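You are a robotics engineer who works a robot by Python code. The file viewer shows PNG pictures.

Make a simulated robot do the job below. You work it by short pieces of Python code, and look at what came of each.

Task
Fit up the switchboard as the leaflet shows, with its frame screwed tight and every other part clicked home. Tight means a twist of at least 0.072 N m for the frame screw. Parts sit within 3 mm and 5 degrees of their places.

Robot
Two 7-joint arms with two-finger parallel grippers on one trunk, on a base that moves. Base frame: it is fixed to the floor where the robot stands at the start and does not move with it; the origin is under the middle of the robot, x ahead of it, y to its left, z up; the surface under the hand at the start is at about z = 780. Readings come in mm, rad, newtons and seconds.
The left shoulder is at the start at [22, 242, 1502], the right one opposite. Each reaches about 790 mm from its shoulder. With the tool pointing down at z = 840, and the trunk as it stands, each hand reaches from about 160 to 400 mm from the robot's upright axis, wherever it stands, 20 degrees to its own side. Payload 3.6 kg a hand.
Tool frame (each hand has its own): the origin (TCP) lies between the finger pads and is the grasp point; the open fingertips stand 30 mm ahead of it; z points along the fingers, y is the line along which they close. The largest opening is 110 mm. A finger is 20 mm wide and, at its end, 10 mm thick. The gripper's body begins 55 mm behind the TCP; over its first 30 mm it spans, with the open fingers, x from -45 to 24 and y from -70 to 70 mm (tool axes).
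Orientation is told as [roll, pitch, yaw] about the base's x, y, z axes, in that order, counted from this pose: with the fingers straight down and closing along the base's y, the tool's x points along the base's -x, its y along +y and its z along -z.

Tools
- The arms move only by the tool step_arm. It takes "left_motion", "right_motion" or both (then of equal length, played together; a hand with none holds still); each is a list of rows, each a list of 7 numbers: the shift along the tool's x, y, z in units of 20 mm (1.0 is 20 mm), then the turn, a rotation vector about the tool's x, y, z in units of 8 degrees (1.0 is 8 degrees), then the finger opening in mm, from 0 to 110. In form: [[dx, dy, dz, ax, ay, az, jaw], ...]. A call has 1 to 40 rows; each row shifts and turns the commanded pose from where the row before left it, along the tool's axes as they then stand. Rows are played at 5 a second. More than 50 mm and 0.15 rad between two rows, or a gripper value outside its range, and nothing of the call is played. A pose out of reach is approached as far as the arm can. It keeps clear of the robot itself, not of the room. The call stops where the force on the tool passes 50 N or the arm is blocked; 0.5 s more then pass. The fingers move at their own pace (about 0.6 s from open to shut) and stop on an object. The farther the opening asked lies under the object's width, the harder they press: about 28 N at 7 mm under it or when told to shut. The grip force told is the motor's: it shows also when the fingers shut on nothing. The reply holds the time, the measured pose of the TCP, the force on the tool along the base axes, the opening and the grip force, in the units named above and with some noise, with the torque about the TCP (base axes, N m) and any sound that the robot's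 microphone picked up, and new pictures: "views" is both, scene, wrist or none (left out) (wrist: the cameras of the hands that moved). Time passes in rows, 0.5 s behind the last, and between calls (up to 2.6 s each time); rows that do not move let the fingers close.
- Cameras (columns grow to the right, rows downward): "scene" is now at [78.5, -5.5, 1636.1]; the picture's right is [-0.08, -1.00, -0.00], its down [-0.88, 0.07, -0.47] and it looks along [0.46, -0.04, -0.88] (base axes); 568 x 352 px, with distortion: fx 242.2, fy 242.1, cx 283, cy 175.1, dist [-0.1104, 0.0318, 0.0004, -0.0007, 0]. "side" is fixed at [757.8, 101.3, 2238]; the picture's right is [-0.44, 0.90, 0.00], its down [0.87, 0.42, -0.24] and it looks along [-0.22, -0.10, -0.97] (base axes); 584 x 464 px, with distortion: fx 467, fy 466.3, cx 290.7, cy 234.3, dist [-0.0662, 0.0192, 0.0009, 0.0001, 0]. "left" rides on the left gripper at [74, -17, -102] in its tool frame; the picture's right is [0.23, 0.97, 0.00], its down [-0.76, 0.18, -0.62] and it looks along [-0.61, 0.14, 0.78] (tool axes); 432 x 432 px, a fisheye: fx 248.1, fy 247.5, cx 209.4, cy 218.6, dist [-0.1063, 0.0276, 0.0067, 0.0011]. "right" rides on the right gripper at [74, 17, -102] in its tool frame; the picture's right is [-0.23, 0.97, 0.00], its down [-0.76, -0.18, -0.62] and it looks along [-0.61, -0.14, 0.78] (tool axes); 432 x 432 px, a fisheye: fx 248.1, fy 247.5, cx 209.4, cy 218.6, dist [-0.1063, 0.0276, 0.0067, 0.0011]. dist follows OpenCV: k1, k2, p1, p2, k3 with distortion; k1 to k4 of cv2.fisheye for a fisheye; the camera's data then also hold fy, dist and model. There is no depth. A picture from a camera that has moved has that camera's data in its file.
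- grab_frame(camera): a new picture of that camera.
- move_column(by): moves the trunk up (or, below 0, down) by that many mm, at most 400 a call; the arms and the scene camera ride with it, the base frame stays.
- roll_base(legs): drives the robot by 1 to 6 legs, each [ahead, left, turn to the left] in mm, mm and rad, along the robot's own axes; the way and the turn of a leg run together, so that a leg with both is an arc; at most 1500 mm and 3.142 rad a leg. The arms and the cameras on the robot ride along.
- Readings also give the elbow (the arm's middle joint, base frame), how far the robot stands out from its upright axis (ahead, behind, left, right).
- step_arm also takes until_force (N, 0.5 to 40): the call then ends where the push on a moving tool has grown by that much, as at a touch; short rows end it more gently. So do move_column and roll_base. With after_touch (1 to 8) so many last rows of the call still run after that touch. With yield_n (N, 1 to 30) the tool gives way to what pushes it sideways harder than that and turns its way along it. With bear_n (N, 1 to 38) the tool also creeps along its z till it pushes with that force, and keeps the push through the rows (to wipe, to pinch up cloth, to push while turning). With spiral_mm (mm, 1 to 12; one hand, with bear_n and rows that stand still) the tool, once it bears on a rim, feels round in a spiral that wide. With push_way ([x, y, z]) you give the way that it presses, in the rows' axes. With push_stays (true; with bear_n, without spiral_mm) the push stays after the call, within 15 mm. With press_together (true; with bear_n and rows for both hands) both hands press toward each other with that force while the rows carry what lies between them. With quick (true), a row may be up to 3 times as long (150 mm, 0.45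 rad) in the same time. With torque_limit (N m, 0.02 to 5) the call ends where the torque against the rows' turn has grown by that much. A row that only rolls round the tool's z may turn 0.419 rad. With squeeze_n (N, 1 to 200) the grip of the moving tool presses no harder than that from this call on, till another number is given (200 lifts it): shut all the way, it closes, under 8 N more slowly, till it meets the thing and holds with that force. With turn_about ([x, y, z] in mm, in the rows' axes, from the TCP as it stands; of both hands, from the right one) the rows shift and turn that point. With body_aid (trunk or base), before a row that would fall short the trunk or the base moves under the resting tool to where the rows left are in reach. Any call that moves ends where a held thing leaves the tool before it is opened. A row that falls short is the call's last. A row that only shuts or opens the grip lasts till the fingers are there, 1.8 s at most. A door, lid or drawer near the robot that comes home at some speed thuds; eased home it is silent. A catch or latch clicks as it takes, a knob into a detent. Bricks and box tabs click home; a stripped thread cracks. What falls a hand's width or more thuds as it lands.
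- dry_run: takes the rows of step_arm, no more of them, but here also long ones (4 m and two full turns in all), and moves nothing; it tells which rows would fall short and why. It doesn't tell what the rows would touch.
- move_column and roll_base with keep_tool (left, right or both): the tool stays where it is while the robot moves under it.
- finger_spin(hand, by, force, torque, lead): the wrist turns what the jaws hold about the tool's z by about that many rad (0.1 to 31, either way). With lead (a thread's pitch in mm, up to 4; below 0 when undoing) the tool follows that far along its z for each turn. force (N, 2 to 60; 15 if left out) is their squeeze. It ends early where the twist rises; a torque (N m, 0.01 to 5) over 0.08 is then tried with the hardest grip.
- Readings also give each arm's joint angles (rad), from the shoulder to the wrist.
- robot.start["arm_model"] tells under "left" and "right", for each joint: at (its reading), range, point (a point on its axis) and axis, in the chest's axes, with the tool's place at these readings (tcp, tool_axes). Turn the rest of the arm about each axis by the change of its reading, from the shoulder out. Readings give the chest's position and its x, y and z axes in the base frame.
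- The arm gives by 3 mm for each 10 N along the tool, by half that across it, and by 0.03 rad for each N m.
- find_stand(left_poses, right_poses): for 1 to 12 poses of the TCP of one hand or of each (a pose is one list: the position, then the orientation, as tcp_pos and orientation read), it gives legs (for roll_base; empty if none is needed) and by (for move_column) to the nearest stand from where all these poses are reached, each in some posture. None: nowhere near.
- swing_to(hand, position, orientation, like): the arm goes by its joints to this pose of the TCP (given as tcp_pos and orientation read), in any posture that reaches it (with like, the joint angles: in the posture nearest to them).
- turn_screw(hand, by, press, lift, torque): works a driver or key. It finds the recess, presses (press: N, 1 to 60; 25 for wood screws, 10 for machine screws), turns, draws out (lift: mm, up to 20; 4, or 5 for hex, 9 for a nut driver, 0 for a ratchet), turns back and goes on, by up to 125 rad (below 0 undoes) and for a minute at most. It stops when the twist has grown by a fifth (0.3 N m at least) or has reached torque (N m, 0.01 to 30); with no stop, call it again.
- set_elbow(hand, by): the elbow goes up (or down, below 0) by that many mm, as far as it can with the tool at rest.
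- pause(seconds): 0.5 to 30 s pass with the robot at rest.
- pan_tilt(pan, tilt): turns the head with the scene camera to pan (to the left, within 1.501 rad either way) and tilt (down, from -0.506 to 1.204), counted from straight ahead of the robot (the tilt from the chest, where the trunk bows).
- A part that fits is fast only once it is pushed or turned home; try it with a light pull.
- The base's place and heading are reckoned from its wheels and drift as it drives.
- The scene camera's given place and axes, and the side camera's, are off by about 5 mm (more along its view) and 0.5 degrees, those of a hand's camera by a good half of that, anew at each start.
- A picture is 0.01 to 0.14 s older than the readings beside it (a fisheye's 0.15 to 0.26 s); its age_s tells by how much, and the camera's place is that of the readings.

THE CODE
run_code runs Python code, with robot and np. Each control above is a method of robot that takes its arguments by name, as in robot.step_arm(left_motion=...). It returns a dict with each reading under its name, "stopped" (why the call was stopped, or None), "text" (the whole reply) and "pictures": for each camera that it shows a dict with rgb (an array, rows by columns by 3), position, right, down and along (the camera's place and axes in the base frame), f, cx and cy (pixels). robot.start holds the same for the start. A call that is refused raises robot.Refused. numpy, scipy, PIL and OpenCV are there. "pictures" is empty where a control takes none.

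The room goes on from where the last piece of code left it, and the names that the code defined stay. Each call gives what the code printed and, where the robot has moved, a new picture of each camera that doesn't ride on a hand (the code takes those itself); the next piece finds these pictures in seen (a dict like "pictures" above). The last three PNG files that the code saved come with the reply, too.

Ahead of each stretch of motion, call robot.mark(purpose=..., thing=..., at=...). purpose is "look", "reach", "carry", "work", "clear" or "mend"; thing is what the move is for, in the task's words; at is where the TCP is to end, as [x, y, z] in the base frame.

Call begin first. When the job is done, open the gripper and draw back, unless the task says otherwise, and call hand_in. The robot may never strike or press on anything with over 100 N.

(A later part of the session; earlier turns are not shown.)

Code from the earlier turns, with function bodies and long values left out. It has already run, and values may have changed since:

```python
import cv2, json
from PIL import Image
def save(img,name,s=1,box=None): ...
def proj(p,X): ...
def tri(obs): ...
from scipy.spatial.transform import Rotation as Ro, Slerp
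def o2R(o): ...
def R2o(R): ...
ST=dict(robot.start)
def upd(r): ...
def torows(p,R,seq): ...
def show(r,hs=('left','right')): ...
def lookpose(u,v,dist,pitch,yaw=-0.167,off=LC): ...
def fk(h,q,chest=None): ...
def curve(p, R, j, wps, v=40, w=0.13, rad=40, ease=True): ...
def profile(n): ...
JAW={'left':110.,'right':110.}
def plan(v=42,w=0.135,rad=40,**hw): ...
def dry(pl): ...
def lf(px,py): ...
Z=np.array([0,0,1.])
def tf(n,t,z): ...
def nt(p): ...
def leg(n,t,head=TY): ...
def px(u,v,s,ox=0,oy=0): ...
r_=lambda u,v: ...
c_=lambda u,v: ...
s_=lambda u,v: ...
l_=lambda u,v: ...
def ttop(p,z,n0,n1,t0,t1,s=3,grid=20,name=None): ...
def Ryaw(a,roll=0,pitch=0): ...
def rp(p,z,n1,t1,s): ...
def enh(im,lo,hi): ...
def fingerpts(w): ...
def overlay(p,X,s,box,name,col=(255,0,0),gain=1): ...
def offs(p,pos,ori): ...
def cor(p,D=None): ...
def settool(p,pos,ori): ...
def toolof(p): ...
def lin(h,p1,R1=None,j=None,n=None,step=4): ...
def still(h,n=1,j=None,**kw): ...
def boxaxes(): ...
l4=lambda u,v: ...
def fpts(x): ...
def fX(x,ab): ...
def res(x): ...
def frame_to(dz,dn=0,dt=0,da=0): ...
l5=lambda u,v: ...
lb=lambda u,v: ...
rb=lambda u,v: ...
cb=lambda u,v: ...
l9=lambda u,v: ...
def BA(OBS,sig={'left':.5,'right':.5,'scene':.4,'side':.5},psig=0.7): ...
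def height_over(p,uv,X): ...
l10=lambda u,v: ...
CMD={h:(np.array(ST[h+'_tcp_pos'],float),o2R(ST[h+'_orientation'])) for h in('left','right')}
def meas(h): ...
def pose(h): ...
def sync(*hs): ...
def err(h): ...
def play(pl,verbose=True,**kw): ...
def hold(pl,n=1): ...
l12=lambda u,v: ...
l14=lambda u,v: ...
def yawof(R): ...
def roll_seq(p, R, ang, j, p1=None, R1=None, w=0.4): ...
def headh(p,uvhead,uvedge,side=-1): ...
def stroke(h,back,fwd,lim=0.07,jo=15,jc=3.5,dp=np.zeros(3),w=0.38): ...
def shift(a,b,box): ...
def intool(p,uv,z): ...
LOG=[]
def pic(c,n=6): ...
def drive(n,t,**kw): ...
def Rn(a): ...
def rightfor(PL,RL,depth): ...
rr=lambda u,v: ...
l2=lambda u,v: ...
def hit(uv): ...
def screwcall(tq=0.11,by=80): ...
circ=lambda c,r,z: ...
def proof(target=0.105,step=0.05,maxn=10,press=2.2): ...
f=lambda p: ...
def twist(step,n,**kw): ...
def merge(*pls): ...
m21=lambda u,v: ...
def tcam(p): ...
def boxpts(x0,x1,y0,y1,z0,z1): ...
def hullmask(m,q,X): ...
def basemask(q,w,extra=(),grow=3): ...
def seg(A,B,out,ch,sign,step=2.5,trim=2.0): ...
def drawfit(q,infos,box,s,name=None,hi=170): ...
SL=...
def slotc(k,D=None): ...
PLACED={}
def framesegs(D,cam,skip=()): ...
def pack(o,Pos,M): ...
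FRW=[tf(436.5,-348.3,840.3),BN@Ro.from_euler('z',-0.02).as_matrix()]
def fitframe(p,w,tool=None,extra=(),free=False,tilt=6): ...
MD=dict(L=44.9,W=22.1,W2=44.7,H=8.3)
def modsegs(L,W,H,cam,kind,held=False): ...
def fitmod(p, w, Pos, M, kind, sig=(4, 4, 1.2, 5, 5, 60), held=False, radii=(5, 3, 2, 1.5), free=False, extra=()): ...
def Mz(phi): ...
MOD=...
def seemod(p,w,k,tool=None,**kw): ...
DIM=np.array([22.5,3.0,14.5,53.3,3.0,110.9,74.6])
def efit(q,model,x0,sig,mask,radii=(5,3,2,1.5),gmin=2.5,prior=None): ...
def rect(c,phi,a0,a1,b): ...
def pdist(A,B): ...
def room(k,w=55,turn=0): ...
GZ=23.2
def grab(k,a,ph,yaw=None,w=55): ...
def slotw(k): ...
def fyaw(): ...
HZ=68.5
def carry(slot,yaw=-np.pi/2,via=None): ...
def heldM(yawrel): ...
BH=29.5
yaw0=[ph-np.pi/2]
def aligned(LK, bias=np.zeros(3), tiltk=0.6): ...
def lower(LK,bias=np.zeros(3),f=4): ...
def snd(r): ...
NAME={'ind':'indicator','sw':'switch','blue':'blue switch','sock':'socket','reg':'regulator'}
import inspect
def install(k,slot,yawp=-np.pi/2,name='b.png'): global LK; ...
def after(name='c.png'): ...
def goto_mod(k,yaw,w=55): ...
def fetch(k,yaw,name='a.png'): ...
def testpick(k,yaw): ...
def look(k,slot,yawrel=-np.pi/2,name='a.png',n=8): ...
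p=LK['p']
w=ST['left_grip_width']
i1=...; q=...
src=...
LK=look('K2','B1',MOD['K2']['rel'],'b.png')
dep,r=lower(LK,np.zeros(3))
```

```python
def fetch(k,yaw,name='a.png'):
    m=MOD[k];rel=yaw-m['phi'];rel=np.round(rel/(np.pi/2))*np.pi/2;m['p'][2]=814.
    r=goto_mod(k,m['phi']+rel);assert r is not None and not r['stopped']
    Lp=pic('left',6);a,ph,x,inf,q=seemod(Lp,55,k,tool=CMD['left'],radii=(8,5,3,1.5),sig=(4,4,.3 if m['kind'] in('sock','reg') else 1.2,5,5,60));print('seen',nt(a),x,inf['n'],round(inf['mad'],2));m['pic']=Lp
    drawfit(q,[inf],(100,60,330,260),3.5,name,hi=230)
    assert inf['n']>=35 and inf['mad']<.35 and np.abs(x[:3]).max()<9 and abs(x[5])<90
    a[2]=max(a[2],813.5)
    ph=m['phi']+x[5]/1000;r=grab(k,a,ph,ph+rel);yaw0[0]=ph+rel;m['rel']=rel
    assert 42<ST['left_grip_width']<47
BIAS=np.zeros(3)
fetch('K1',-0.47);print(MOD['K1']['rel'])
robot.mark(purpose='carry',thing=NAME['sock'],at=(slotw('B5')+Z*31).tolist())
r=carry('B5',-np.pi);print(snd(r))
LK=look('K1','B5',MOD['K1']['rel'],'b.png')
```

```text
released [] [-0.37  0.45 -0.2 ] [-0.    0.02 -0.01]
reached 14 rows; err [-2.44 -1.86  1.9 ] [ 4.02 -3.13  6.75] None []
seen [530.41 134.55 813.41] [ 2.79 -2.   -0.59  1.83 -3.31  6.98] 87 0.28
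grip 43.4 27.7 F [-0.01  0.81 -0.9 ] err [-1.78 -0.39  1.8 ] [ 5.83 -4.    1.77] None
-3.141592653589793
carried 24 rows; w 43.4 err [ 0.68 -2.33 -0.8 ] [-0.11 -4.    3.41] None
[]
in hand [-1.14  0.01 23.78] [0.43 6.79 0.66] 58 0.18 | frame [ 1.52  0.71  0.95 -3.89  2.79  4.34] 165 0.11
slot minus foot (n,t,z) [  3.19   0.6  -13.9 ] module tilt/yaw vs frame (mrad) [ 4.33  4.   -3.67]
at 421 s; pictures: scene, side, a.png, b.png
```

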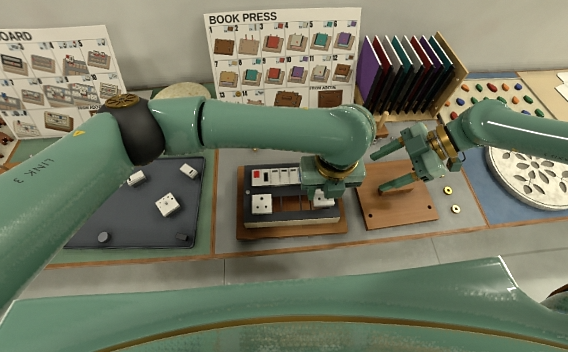

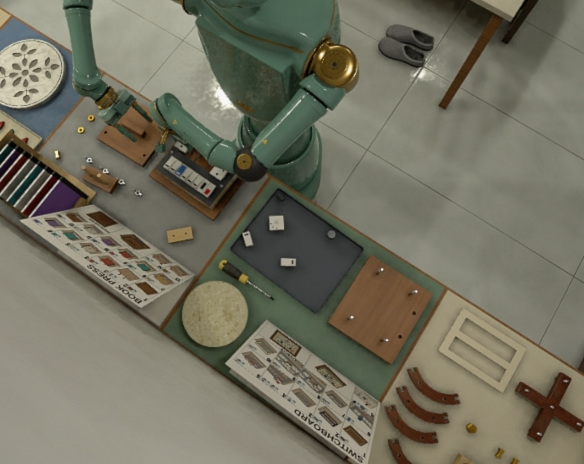

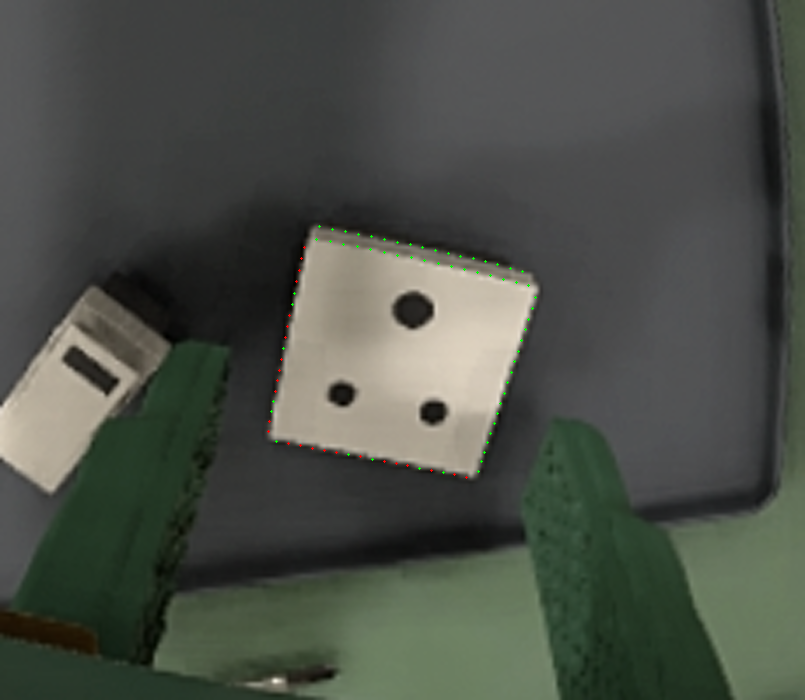

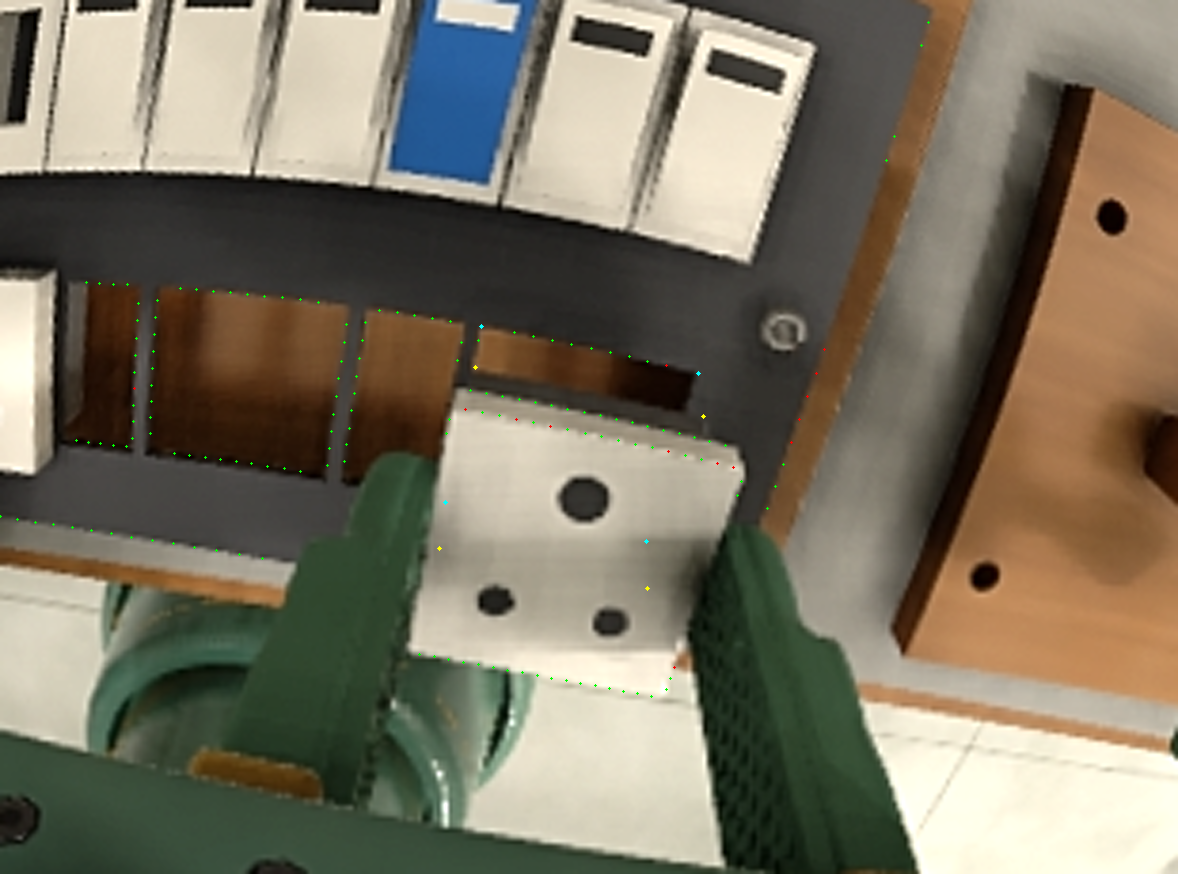

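```python
robot.mark(purpose='work',thing=NAME['sock'],at=(slotw('B5')+Z*31).tolist())
dep,r=lower(LK,np.array([-.2,0,0]))
if 'snap' in r['text']:PLACED['B5']='K1'
after()
for k,y in[('Sa',.56),('Sa',-2.58),('Sb',-3.84)]:print(k,y,*testpick(k,y))
```

```text
depth 21.6 of 21.1; F [-2.51  2.08  0.1 ] T [-0.09  0.07 -0.01] | stopped in row 9 (left hand): the force on the tool changed by as much as was asked; the commanded pose now lies on the row's line, as far along as the tool got ['heard: snap']
Sa 0.56 29 every row is in reach
Sa -2.58 15 every row is in reach
Sb -3.84 12 every row is in reach
at 423 s; pictures: scene, side, c.png
```

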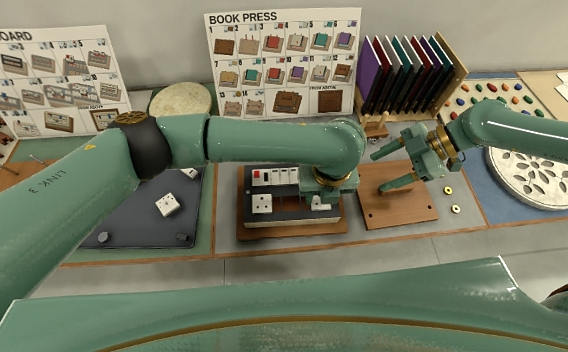

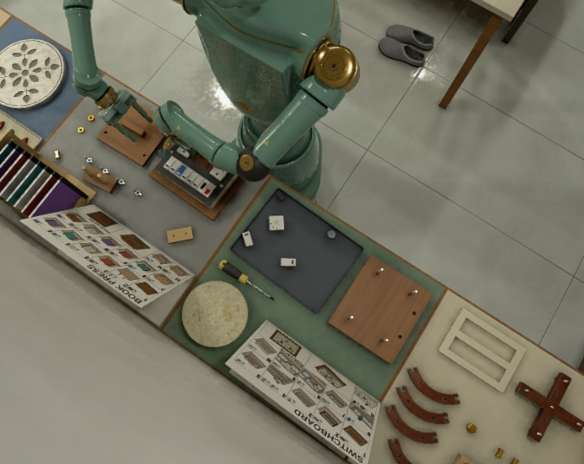

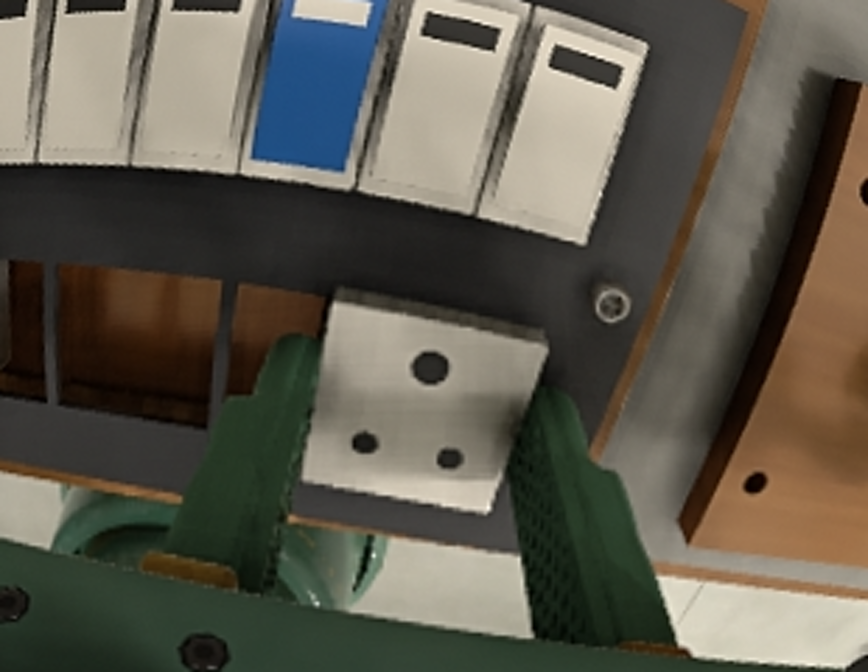

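```python
BIAS=np.array([0,-.1,0])
fetch('Sb',-3.84);install('Sb','B4');after()
```

```text
reached 13 rows; err [-0.65 -0.58  1.3 ] [ 5.27 -3.04  9.48] None []
seen [530.3  -83.2  812.32] [-2.58  0.5  -1.68 -0.41  0.11  5.58] 58 0.16
grip 43.7 28.7 F [-1.33 -0.59  0.5 ] err [-1.28 -0.73  1.7 ] [ 6.47 -7.88  4.91] None
carried 21 rows; w 43.7 err [-0.63 -1.38 -0.9 ] [-2.03 -0.94  0.8 ] None
[]
in hand [-0.08  0.   23.19] [ 1.85 -0.11 -0.24] 21 0.18 | frame [ 0.29  0.54  0.51  1.92 -1.34  2.37] 141 0.11
slot minus foot (n,t,z) [  0.35   0.45 -15.41] module tilt/yaw vs frame (mrad) [-0.08  1.23 -2.61]
depth 0.5 of 21.1; F [0.31 0.65 1.  ] T [0.08 0.01 0.  ] | stopped in row 6 (left hand): the force on the tool changed by as much as was asked; the commanded pose now lies on the row's line, as far along as the tool got []
at 434 s; pictures: scene, side, a.png, b.png, c.png
```

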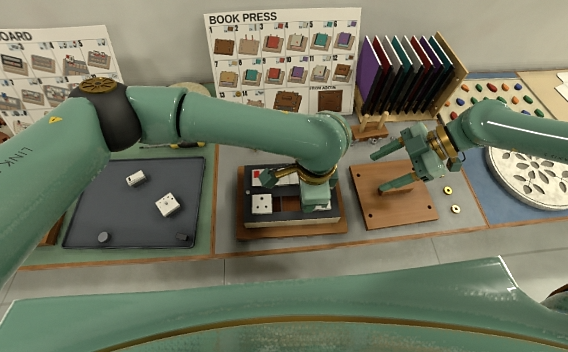

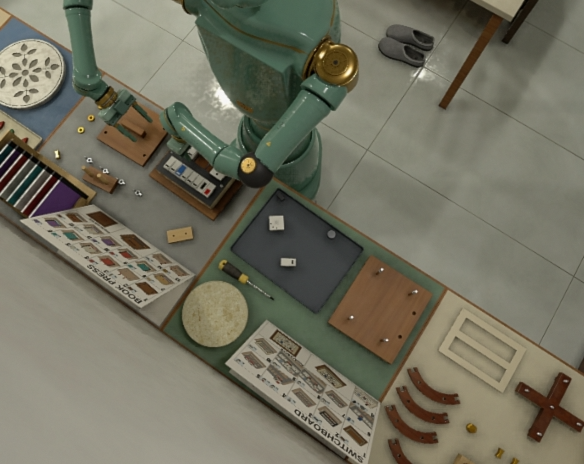

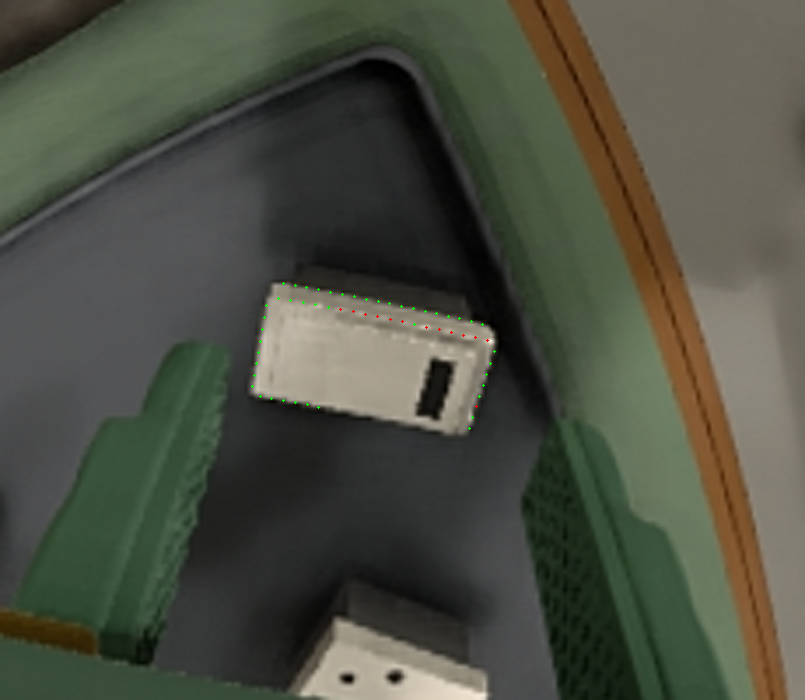

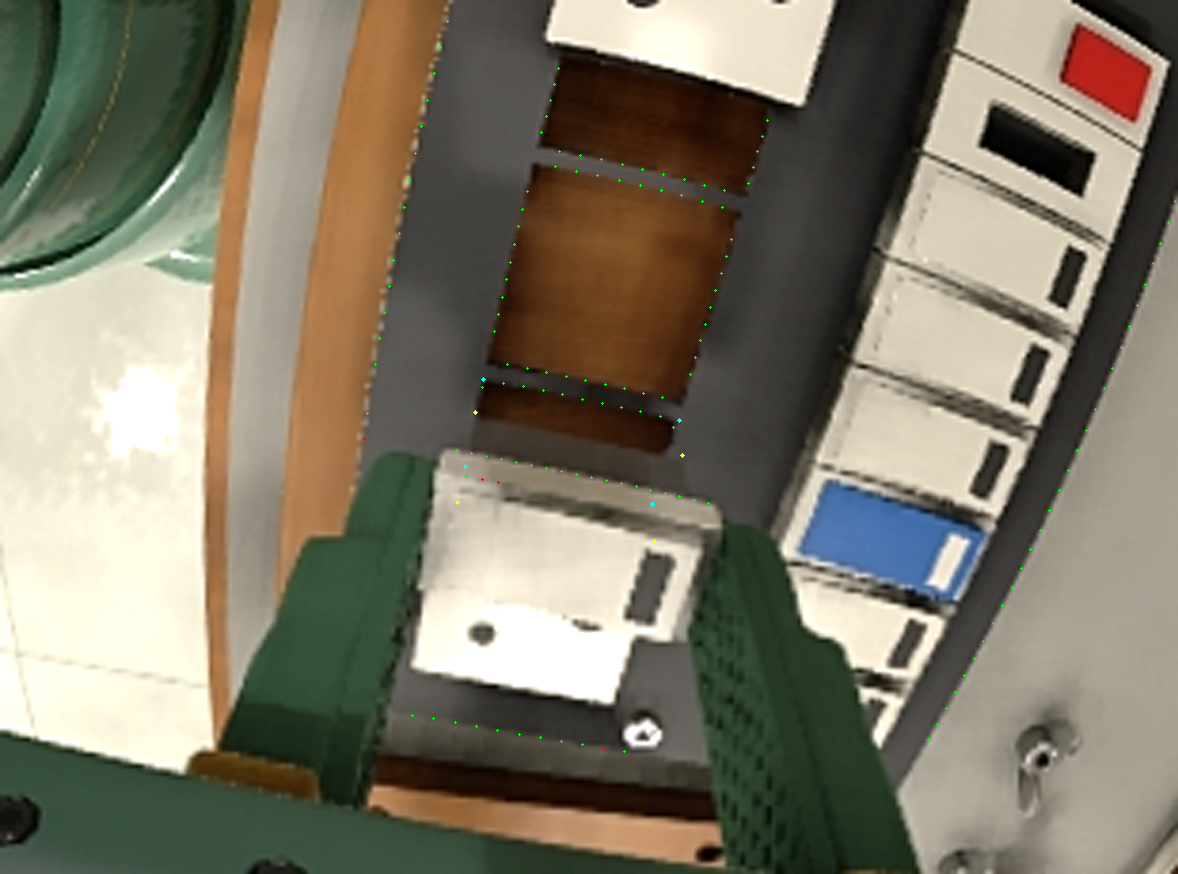

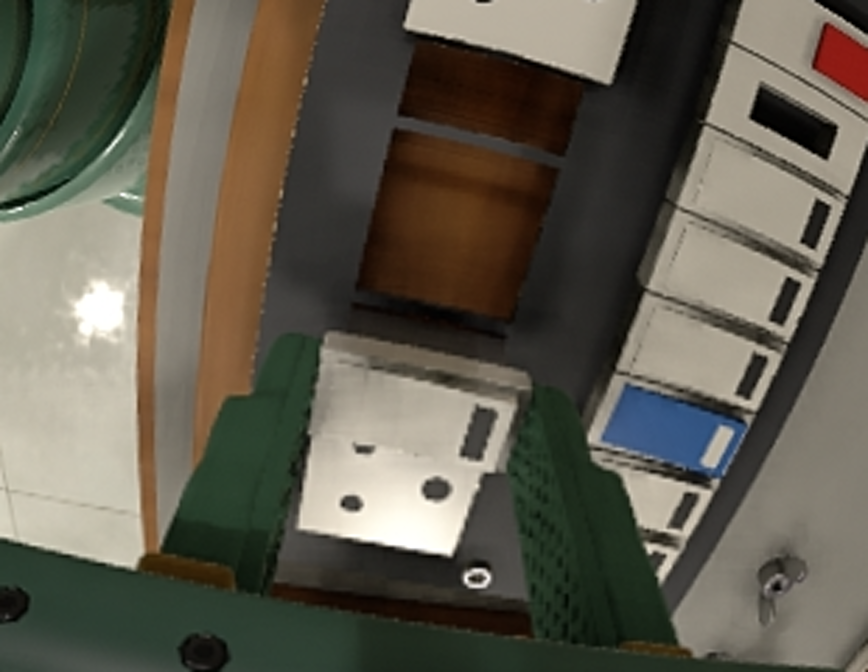

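```python
LK2=look('Sb','B4',MOD['Sb']['rel'],'b.png',n=10)
save(enh(LK2['p']['rgb'],0,110),'a.png',9,(165,125,275,195))
print(nt(meas('left')[0]),nt(CMD['left'][0]),nt(aligned(LK,BIAS)[0]))
```

```text
in hand [-0.07  0.   23.18] [ 3.51 -0.03 -0.08] 21 0.15 | frame [ 0.56 -0.19 -0.38  0.16  0.24  3.39] 117 0.11
slot minus foot (n,t,z) [0.73 0.09 0.6 ] module tilt/yaw vs frame (mrad) [14.35 -0.25  3.32]
[ 402.05 -380.66  892.9 ] [ 402.05 -380.66  892.9 ] [ 402.45 -379.31  894.29]
at 434 s; pictures: b.png, a.png
```

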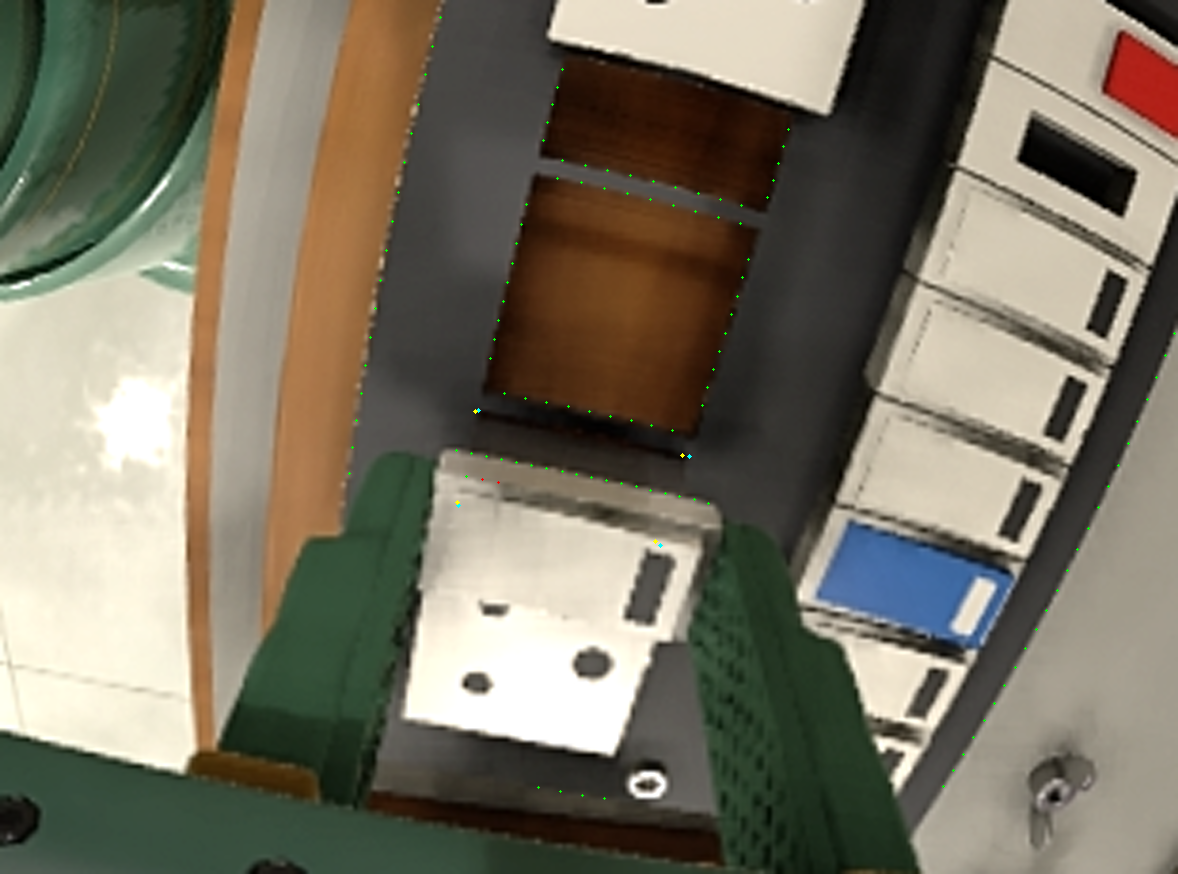

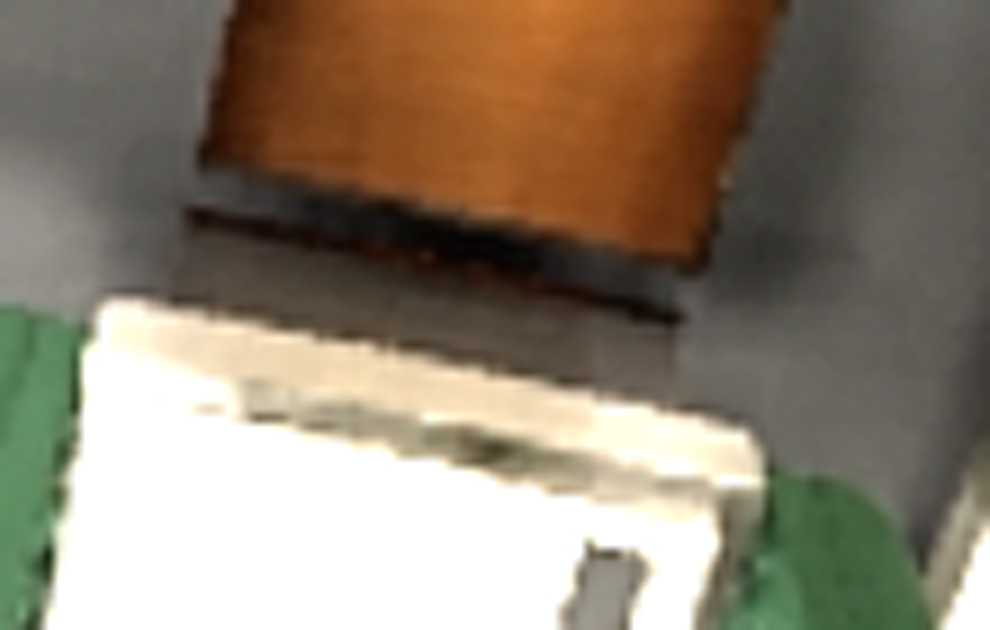

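```python
robot.mark(purpose='work',thing=NAME['sw'],at=(slotw('B4')+Z*31).tolist())
q,R=aligned(LK2,np.array([0,.45,0]));p0,R0_=pose('left');print(nt(q-p0))
sq=[(p0+Z*1.2,R0_,30),(q+Z*.8,R,30)]+[(q-Z*z,R,30) for z in(2.5,7,11.5,16,20.5,24.5)]
z0=meas('left')[0][2];r=play({'left':sq},verbose=False,until_force=4)
print('down',z0-meas('left')[0][2],'F',nt(ST['left_ft_force']),'T',nt(ST['left_wrist_torque']),r['stopped'],snd(r))
if 'snap' in r['text']:PLACED['B4']='Sb'
after()
```

```text
[0.76 0.98 0.6 ]
down 19.199999999999932 F [1.16 1.07 1.4 ] T [0.21 0.51 0.  ] stopped in row 8 (left hand): the force on the tool changed by as much as was asked; the commanded pose now lies on the row's line, as far along as the tool got ['heard: snap']
at 437 s; pictures: scene, side, c.png
```

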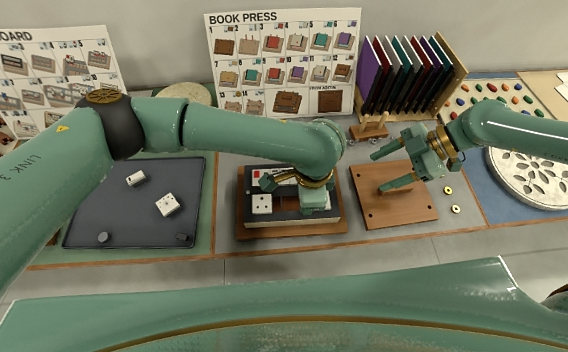

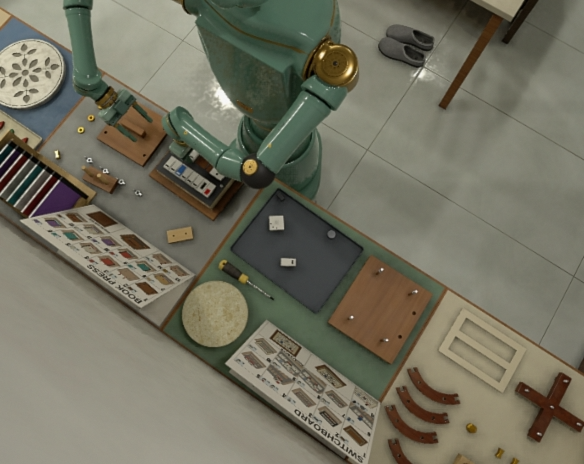

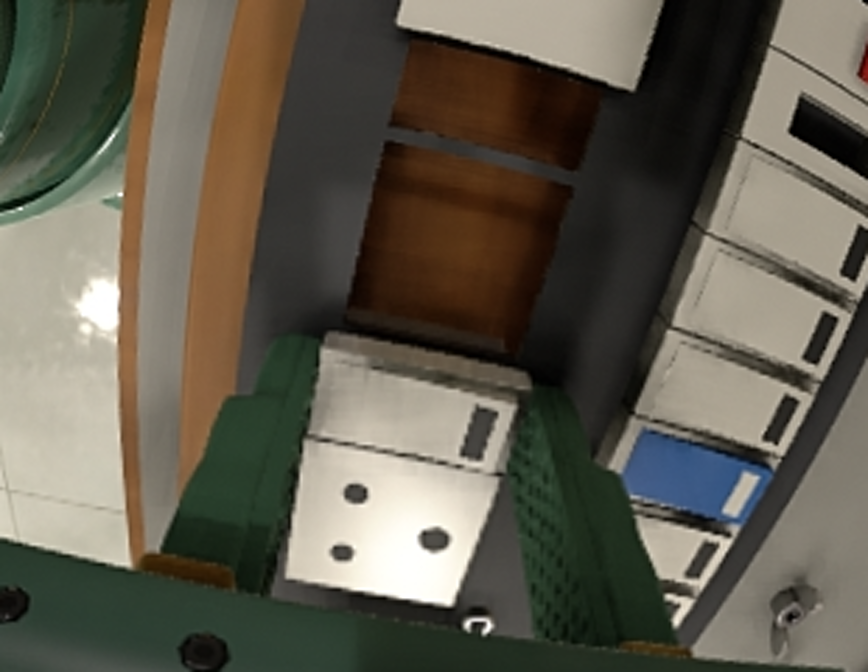

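```python
def goto_mod(k,yaw,w=55):
    m=MOD[k];held=JAW['left']==30;T=np.array(ST['left_wrist_torque'])
    if held and np.linalg.norm(T)>.2:
        p,R=pose('left');R1=Ro.from_rotvec(T*.02).as_matrix()@R;p1=p-Z*.3
        robot.mark(purpose='clear',thing=NAME[MOD[list(PLACED.values())[-1]]['kind']],at=p.tolist())
        r=play({'left':[(p1,R1,30),(p1,R1,w)]},verbose=False);print('released',snd(r),nt(ST['left_ft_force']),nt(ST['left_wrist_torque']))
        if 'pop' in r['text']:return None
    p,R=pose('left');Rk=Ryaw(yaw);hv=m['p']+Z*50;y0=yaw0[0]
    up=np.array([p[0],p[1],max(p[2]+25,909.)]);fr=min(.7,max(.3,(-170-nt(up)[1])/(nt(hv)[1]-nt(up)[1])));mid=up+(hv-up)*fr;mid[2]=897
    pl=plan(v=44,w=0.145,rad=20,left=[(up,R,w),(mid,Ryaw(y0+(yaw-y0)*fr),w),(hv+Z*8,Rk,w),(hv,Rk,w)])
    pl['left']=[(a,b,w) for a,b,c in pl['left']]
    hold(pl,1)
    d=dry(pl)
    if d!='every row is in reach':print(d);return None
    if JAW['left']==30:pl['left']=[(p,R,w)]+pl['left']
    robot.mark(purpose='reach',thing=NAME[m['kind']],at=(m['p']+Z*GZ).tolist())
    r=play(pl,verbose=False);yaw0[0]=yaw;print('reached',len(pl['left']),'rows; err',*err('left'),r['stopped'],snd(r))
    return None if 'pop' in r['text'] else r
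fetch('Sa',0.56)
robot.mark(purpose='carry',thing=NAME['sw'],at=(slotw('B2')+Z*31).tolist())
r=carry('B2',-np.pi/2);print(snd(r))
LK=look('Sa','B2',MOD['Sa']['rel'],'b.png')
```

```text
released [] [-0.75 -0.41  0.7 ] [-0.02  0.03 -0.02]
reached 19 rows; err [-0.81 -0.16 -1.7 ] [-6.01 -7.34  4.74] None []
seen [519.86  63.99 814.05] [ 1.07 -0.15  0.05 -0.72 -0.58 -5.62] 55 0.18
grip 44.0 28.3 F [ 1.12 -0.05 -0.3 ] err [-0.85 -1.32 -1.35] [-4.35 -6.25  5.35] None
carried 20 rows; w 44.0 err [-0.38 -0.71  0.7 ] [-11.08  -2.67  -1.19] None
[]
in hand [-0.93  0.   22.99] [-1.62  0.08  0.04] 23 0.18 | frame [ 0.9   1.82 -0.42  3.8   0.29  0.7 ] 43 0.08
slot minus foot (n,t,z) [  0.89   2.71 -16.3 ] module tilt/yaw vs frame (mrad) [-5.42 -0.21 -0.66]
at 447 s; pictures: scene, side, a.png, b.png
```

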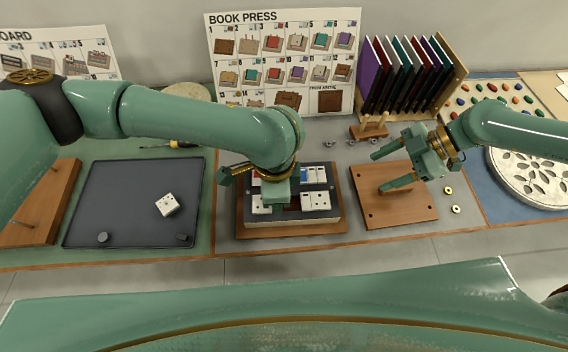

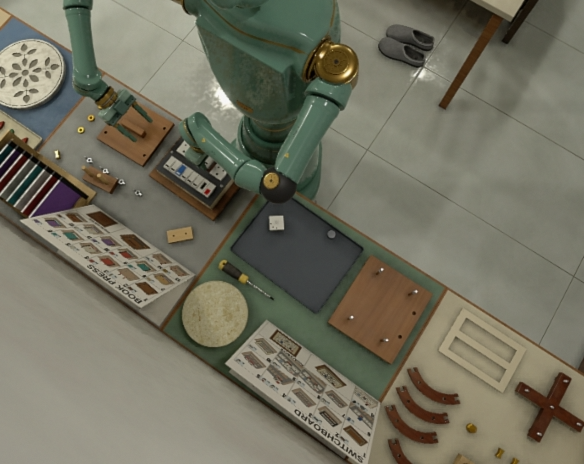

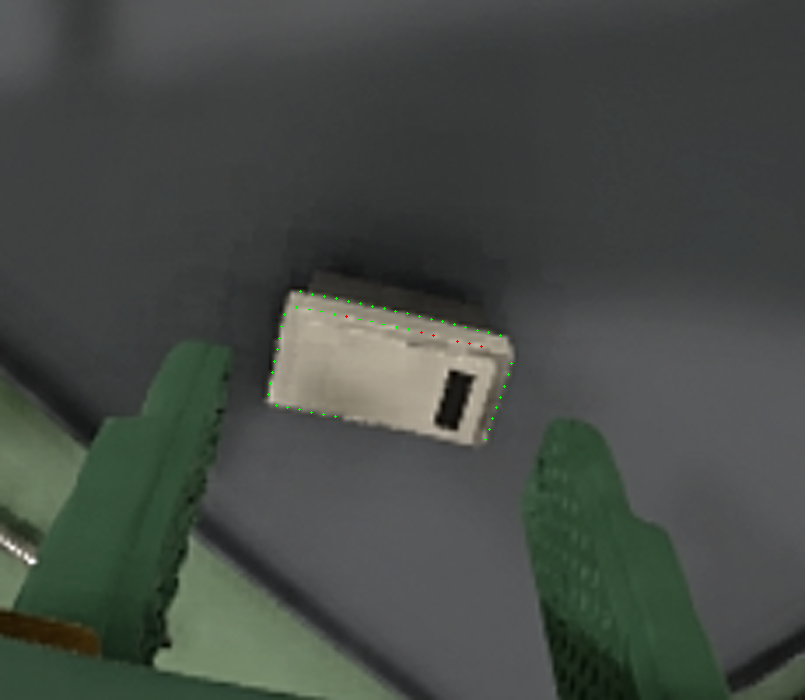

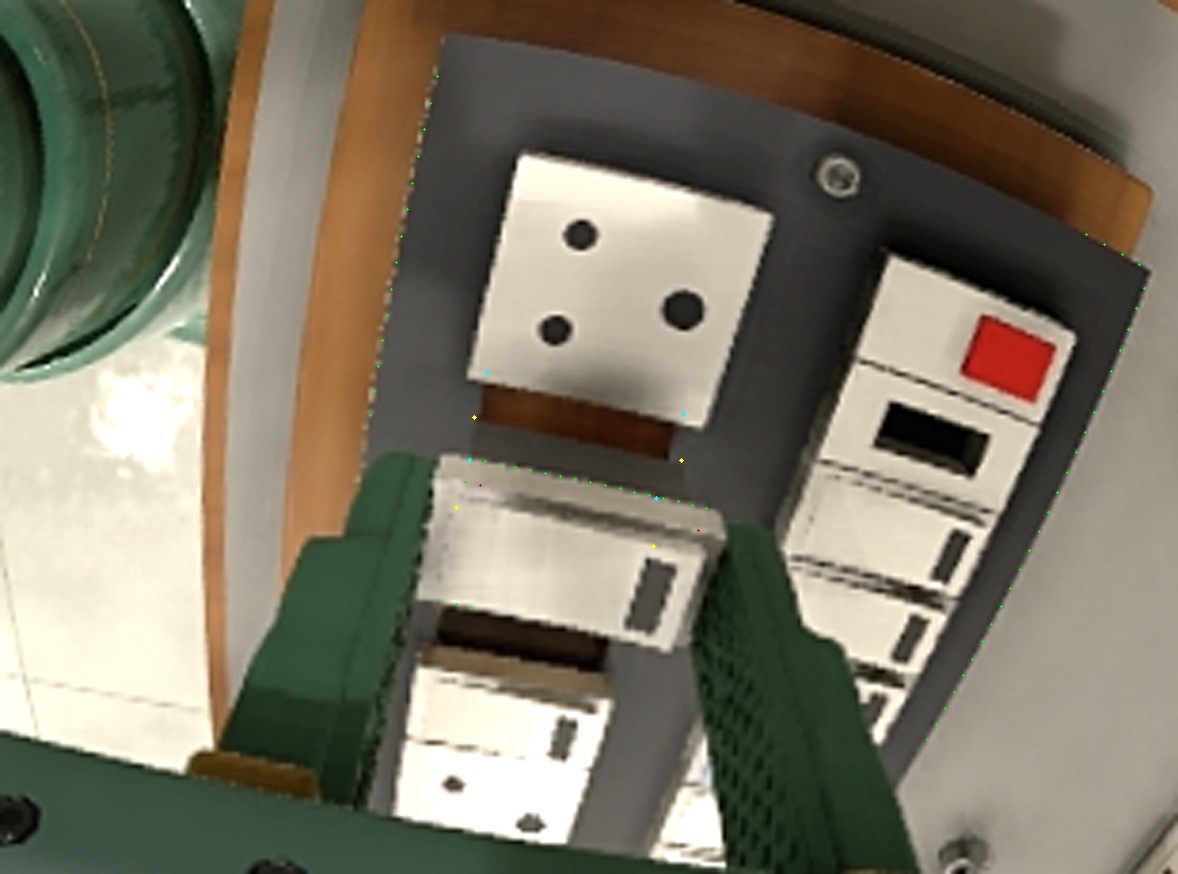

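```python
def placedsegs(cam):
    o=[]
    for k,key in PLACED.items():
        kind=MOD[key]['kind'];W=MD['W2'] if SL[k][2]==2 else MD['W'];c=slotc(k)+Z*MD['H']
        nb={s:any(SL[j][0]==SL[k][0] and abs((SL[j][1]-SL[k][1])*s-(SL[j][2]+SL[k][2])/2)<.01 for j in PLACED) for s in(1,-1)}
        for P_,t,e,ch,sg in modsegs(45.,W,MD['H'],cam-c,kind):
            if abs(e[1])>.5 and nb[int(np.sign(e[1]))]:continue
            o.append((P_+c,t,e,ch,sg))
    return o
def fitframe(p,w,tool=None,extra=(),free=False,tilt=6,sig=None):
    q=tcam(p);P_,R_=tool or toolof(p);Pos=R_.T@(FRW[0]-P_);M=R_.T@FRW[1];cam=M.T@(q['position']-Pos)
    ex=list(extra)+[(boxpts(-22.5,22.5,-11.2*SL[k][2],11.2*SL[k][2],0,9)+slotc(k))@M.T+Pos for k in PLACED]
    m1=basemask(q,w,ex);mask=basemask(q,w,list(extra));o0=framesegs(DIM,cam,PLACED)
    uv=np.clip(np.round(proj(q,np.array([s[0] for s in o0],float)@M.T+Pos)).astype(int),0,431)
    o0=[s for s,(u,v) in zip(o0,uv) if not m1[v,u]]+placedsegs(cam)
    def pm(x):return Pos+M@x[:3],M@Ro.from_rotvec(x[3:6]/1000).as_matrix()
    A=pack(o0,0,np.eye(3))
    def model(x):
        a,b=pm(x);return A[0]@b.T+a,A[1]@b.T,A[2]@b.T,A[3],A[4]
    x,inf=efit(q,model,np.zeros(6),sig or[3,3,1.5,tilt,tilt,15],mask);return pm(x),x,inf,q
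LK=look('Sa','B2',MOD['Sa']['rel'],'b.png',n=10)
```

```text
in hand [-0.94  0.   23.  ] [-1.58  0.08  0.03] 23 0.18 | frame [ 1.02  1.03 -0.66  6.59 -2.28  1.84] 264 0.25
slot minus foot (n,t,z) [  0.93   1.84 -16.53] module tilt/yaw vs frame (mrad) [-8.17  2.36 -1.81]
at 447 s; pictures: b.png
```

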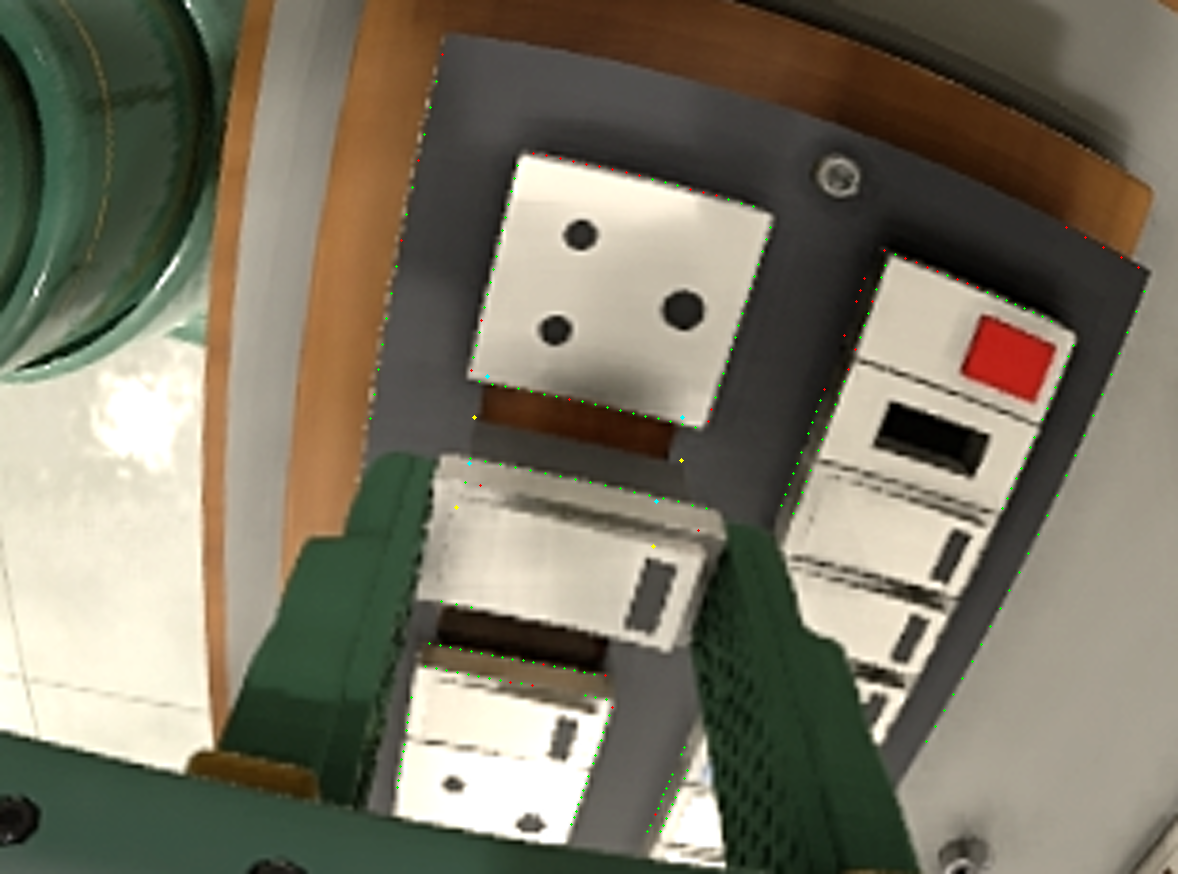

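```python
hov=[p for p in LOG if p['cam']=='left' and p['t']>325 and abs(p['cmd'][0][2]-(841.2+HZ))<1]
seen_t=set();H_=[]
for p in hov:
    if p['t'] not in seen_t:seen_t.add(p['t']);H_.append(p)
order=['T3','T4','T5','T7','T8','T6','B1','B5','B4','B2'];P_all=dict(PLACED);ps0=placedsegs
for p,s in zip(H_,order):
    PLACED.clear();PLACED.update({k:P_all[k] for k in ['T2','T1']+order[:order.index(s)]})
    W=44.5 if SL[s][2]==2 else 22;ex=[boxpts(-W/2-1,W/2+1,-22.5,22.5,18,32),boxpts(-W/2,W/2,-19.3,19.3,23,53)]
    out=[]
    for ps in(lambda c:[],ps0):
        placedsegs=ps;(a,b),x,inf,q=fitframe(p,44,tool=p['cmd'],extra=ex);out.append((a+b@slotc(s),inf['n'],inf['mad']))
    print(s,p['t'],out[0][0],out[0][1],'with modules minus without (tool xyz)',out[1][0]-out[0][0],out[1][1],round(out[1][2],2))
placedsegs=ps0;PLACED.clear();PLACED.update(P_all)
```

```text
T3 330.0 [-0.11  0.95 67.8 ] 210 with modules minus without (tool xyz) [-0.25 -0.07  0.17] 263 0.14
T4 340.6 [-0.33 -0.13 68.55] 231 with modules minus without (tool xyz) [0.02 0.03 0.03] 302 0.13
T5 353.2 [ 2.06  1.57 66.22] 225 with modules minus without (tool xyz) [0.04 0.08 0.02] 313 0.12
T7 366.1 [ 0.07  0.48 70.15] 230 with modules minus without (tool xyz) [ 0.1   0.07 -0.14] 307 0.13
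T8 379.7 [ 0.24 -0.62 67.34] 180 with modules minus without (tool xyz) [0.09 0.11 0.11] 286 0.12
T6 394.0 [-0.12  1.43 68.03] 206 with modules minus without (tool xyz) [-0.01  0.03  0.1 ] 305 0.12
B1 407.7 [-1.22 -0.75 68.11] 191 with modules minus without (tool xyz) [-0.08  0.02  0.04] 288 0.14
B5 420.9 [ 1.83 -0.55 67.18] 152 with modules minus without (tool xyz) [-0.06  0.02 -0.03] 412 0.12
B4 432.7 [ 0.46  0.37 68.1 ] 141 with modules minus without (tool xyz) [ 0.07  0.04 -0.37] 341 0.12
B2 447.4 [ 1.79  0.88 68.79] 43 with modules minus without (tool xyz) [-0.79  0.08  0.19] 264 0.24
at 447 s; pictures: none, as the robot has not moved
```

```python
def placedsegs(cam):
    o=[]
    for k,key in PLACED.items():
        kind=MOD[key]['kind'];W=MD['W2'] if SL[k][2]==2 else MD['W'];c=slotc(k)+Z*MD['H']
        nb={s:any(SL[j][0]==SL[k][0] and abs((SL[j][1]-SL[k][1])*s-(SL[j][2]+SL[k][2])/2)<.01 for j in PLACED) for s in(1,-1)}
        for P_,t,e,ch,sg in modsegs(45.,W,MD['H'],cam-c,kind):
            if abs(e[1])>.5 and nb[int(np.sign(e[1]))]:continue
            if P_[2]<-1 and ((cam-c-P_)@e)/(cam-c)[2]<.3:continue
            o.append((P_+c,t,e,ch,sg))
    return o
LK=look('Sa','B2',MOD['Sa']['rel'],'b.png',n=10)
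```

```text
in hand [-0.94  0.   23.  ] [-1.6   0.08  0.04] 23 0.18 | frame [ 0.97  1.54 -0.26  7.06  2.44  2.35] 228 0.14
slot minus foot (n,t,z) [  0.93   2.33 -15.96] module tilt/yaw vs frame (mrad) [-8.66 -2.36 -2.31]
at 447 s; pictures: b.png
```

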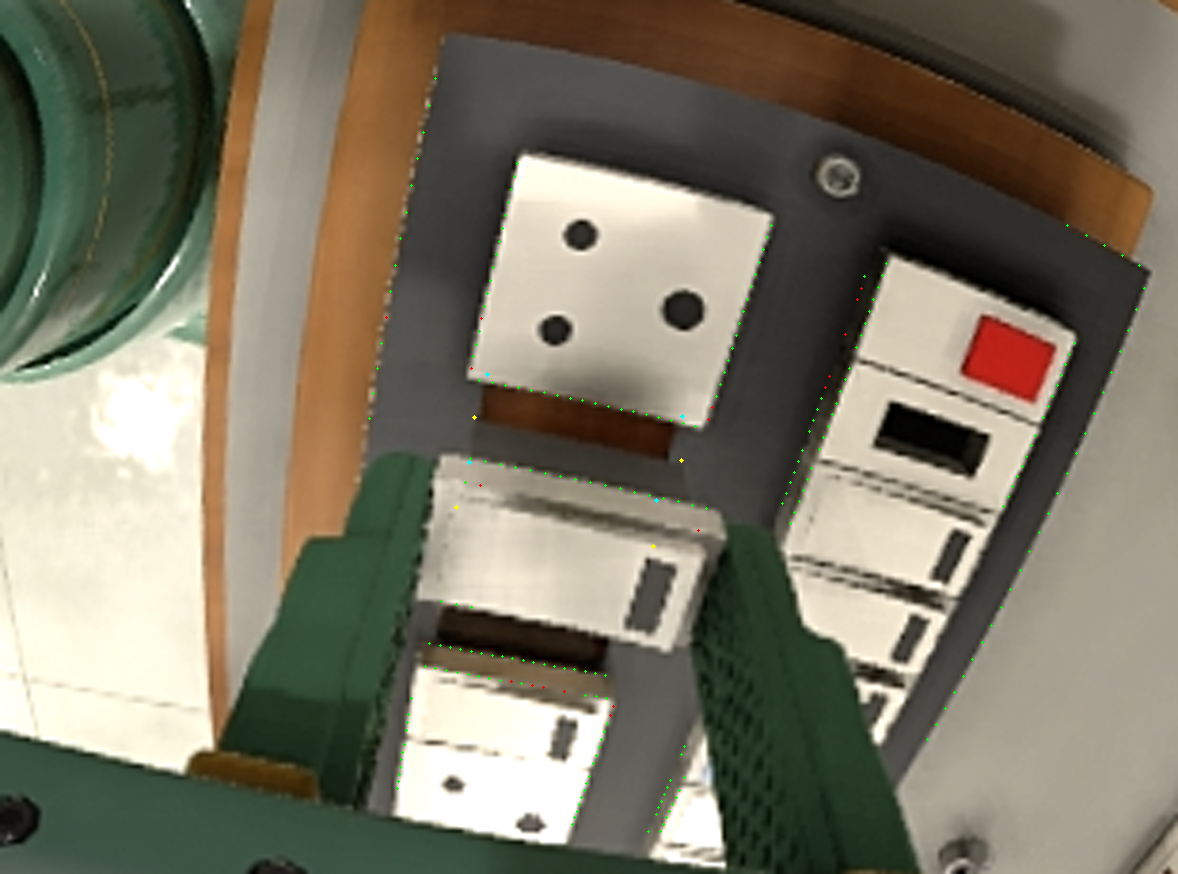

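```python
robot.mark(purpose='work',thing=NAME['sw'],at=(slotw('B2')+Z*31).tolist())
dep,r=lower(LK,np.array([0,.15,0]))
if 'snap' in r['text']:PLACED['B2']='Sa'
after()
```

```text
depth 22.9 of 21.1; F [-0.03 -2.73 -0.4 ] T [-0.05  0.31 -0.04] | stopped in row 10 (left hand): the force on the tool changed by as much as was asked; the commanded pose now lies on the row's line, as far along as the tool got ['heard: snap']
at 450 s; pictures: scene, side, c.png
```

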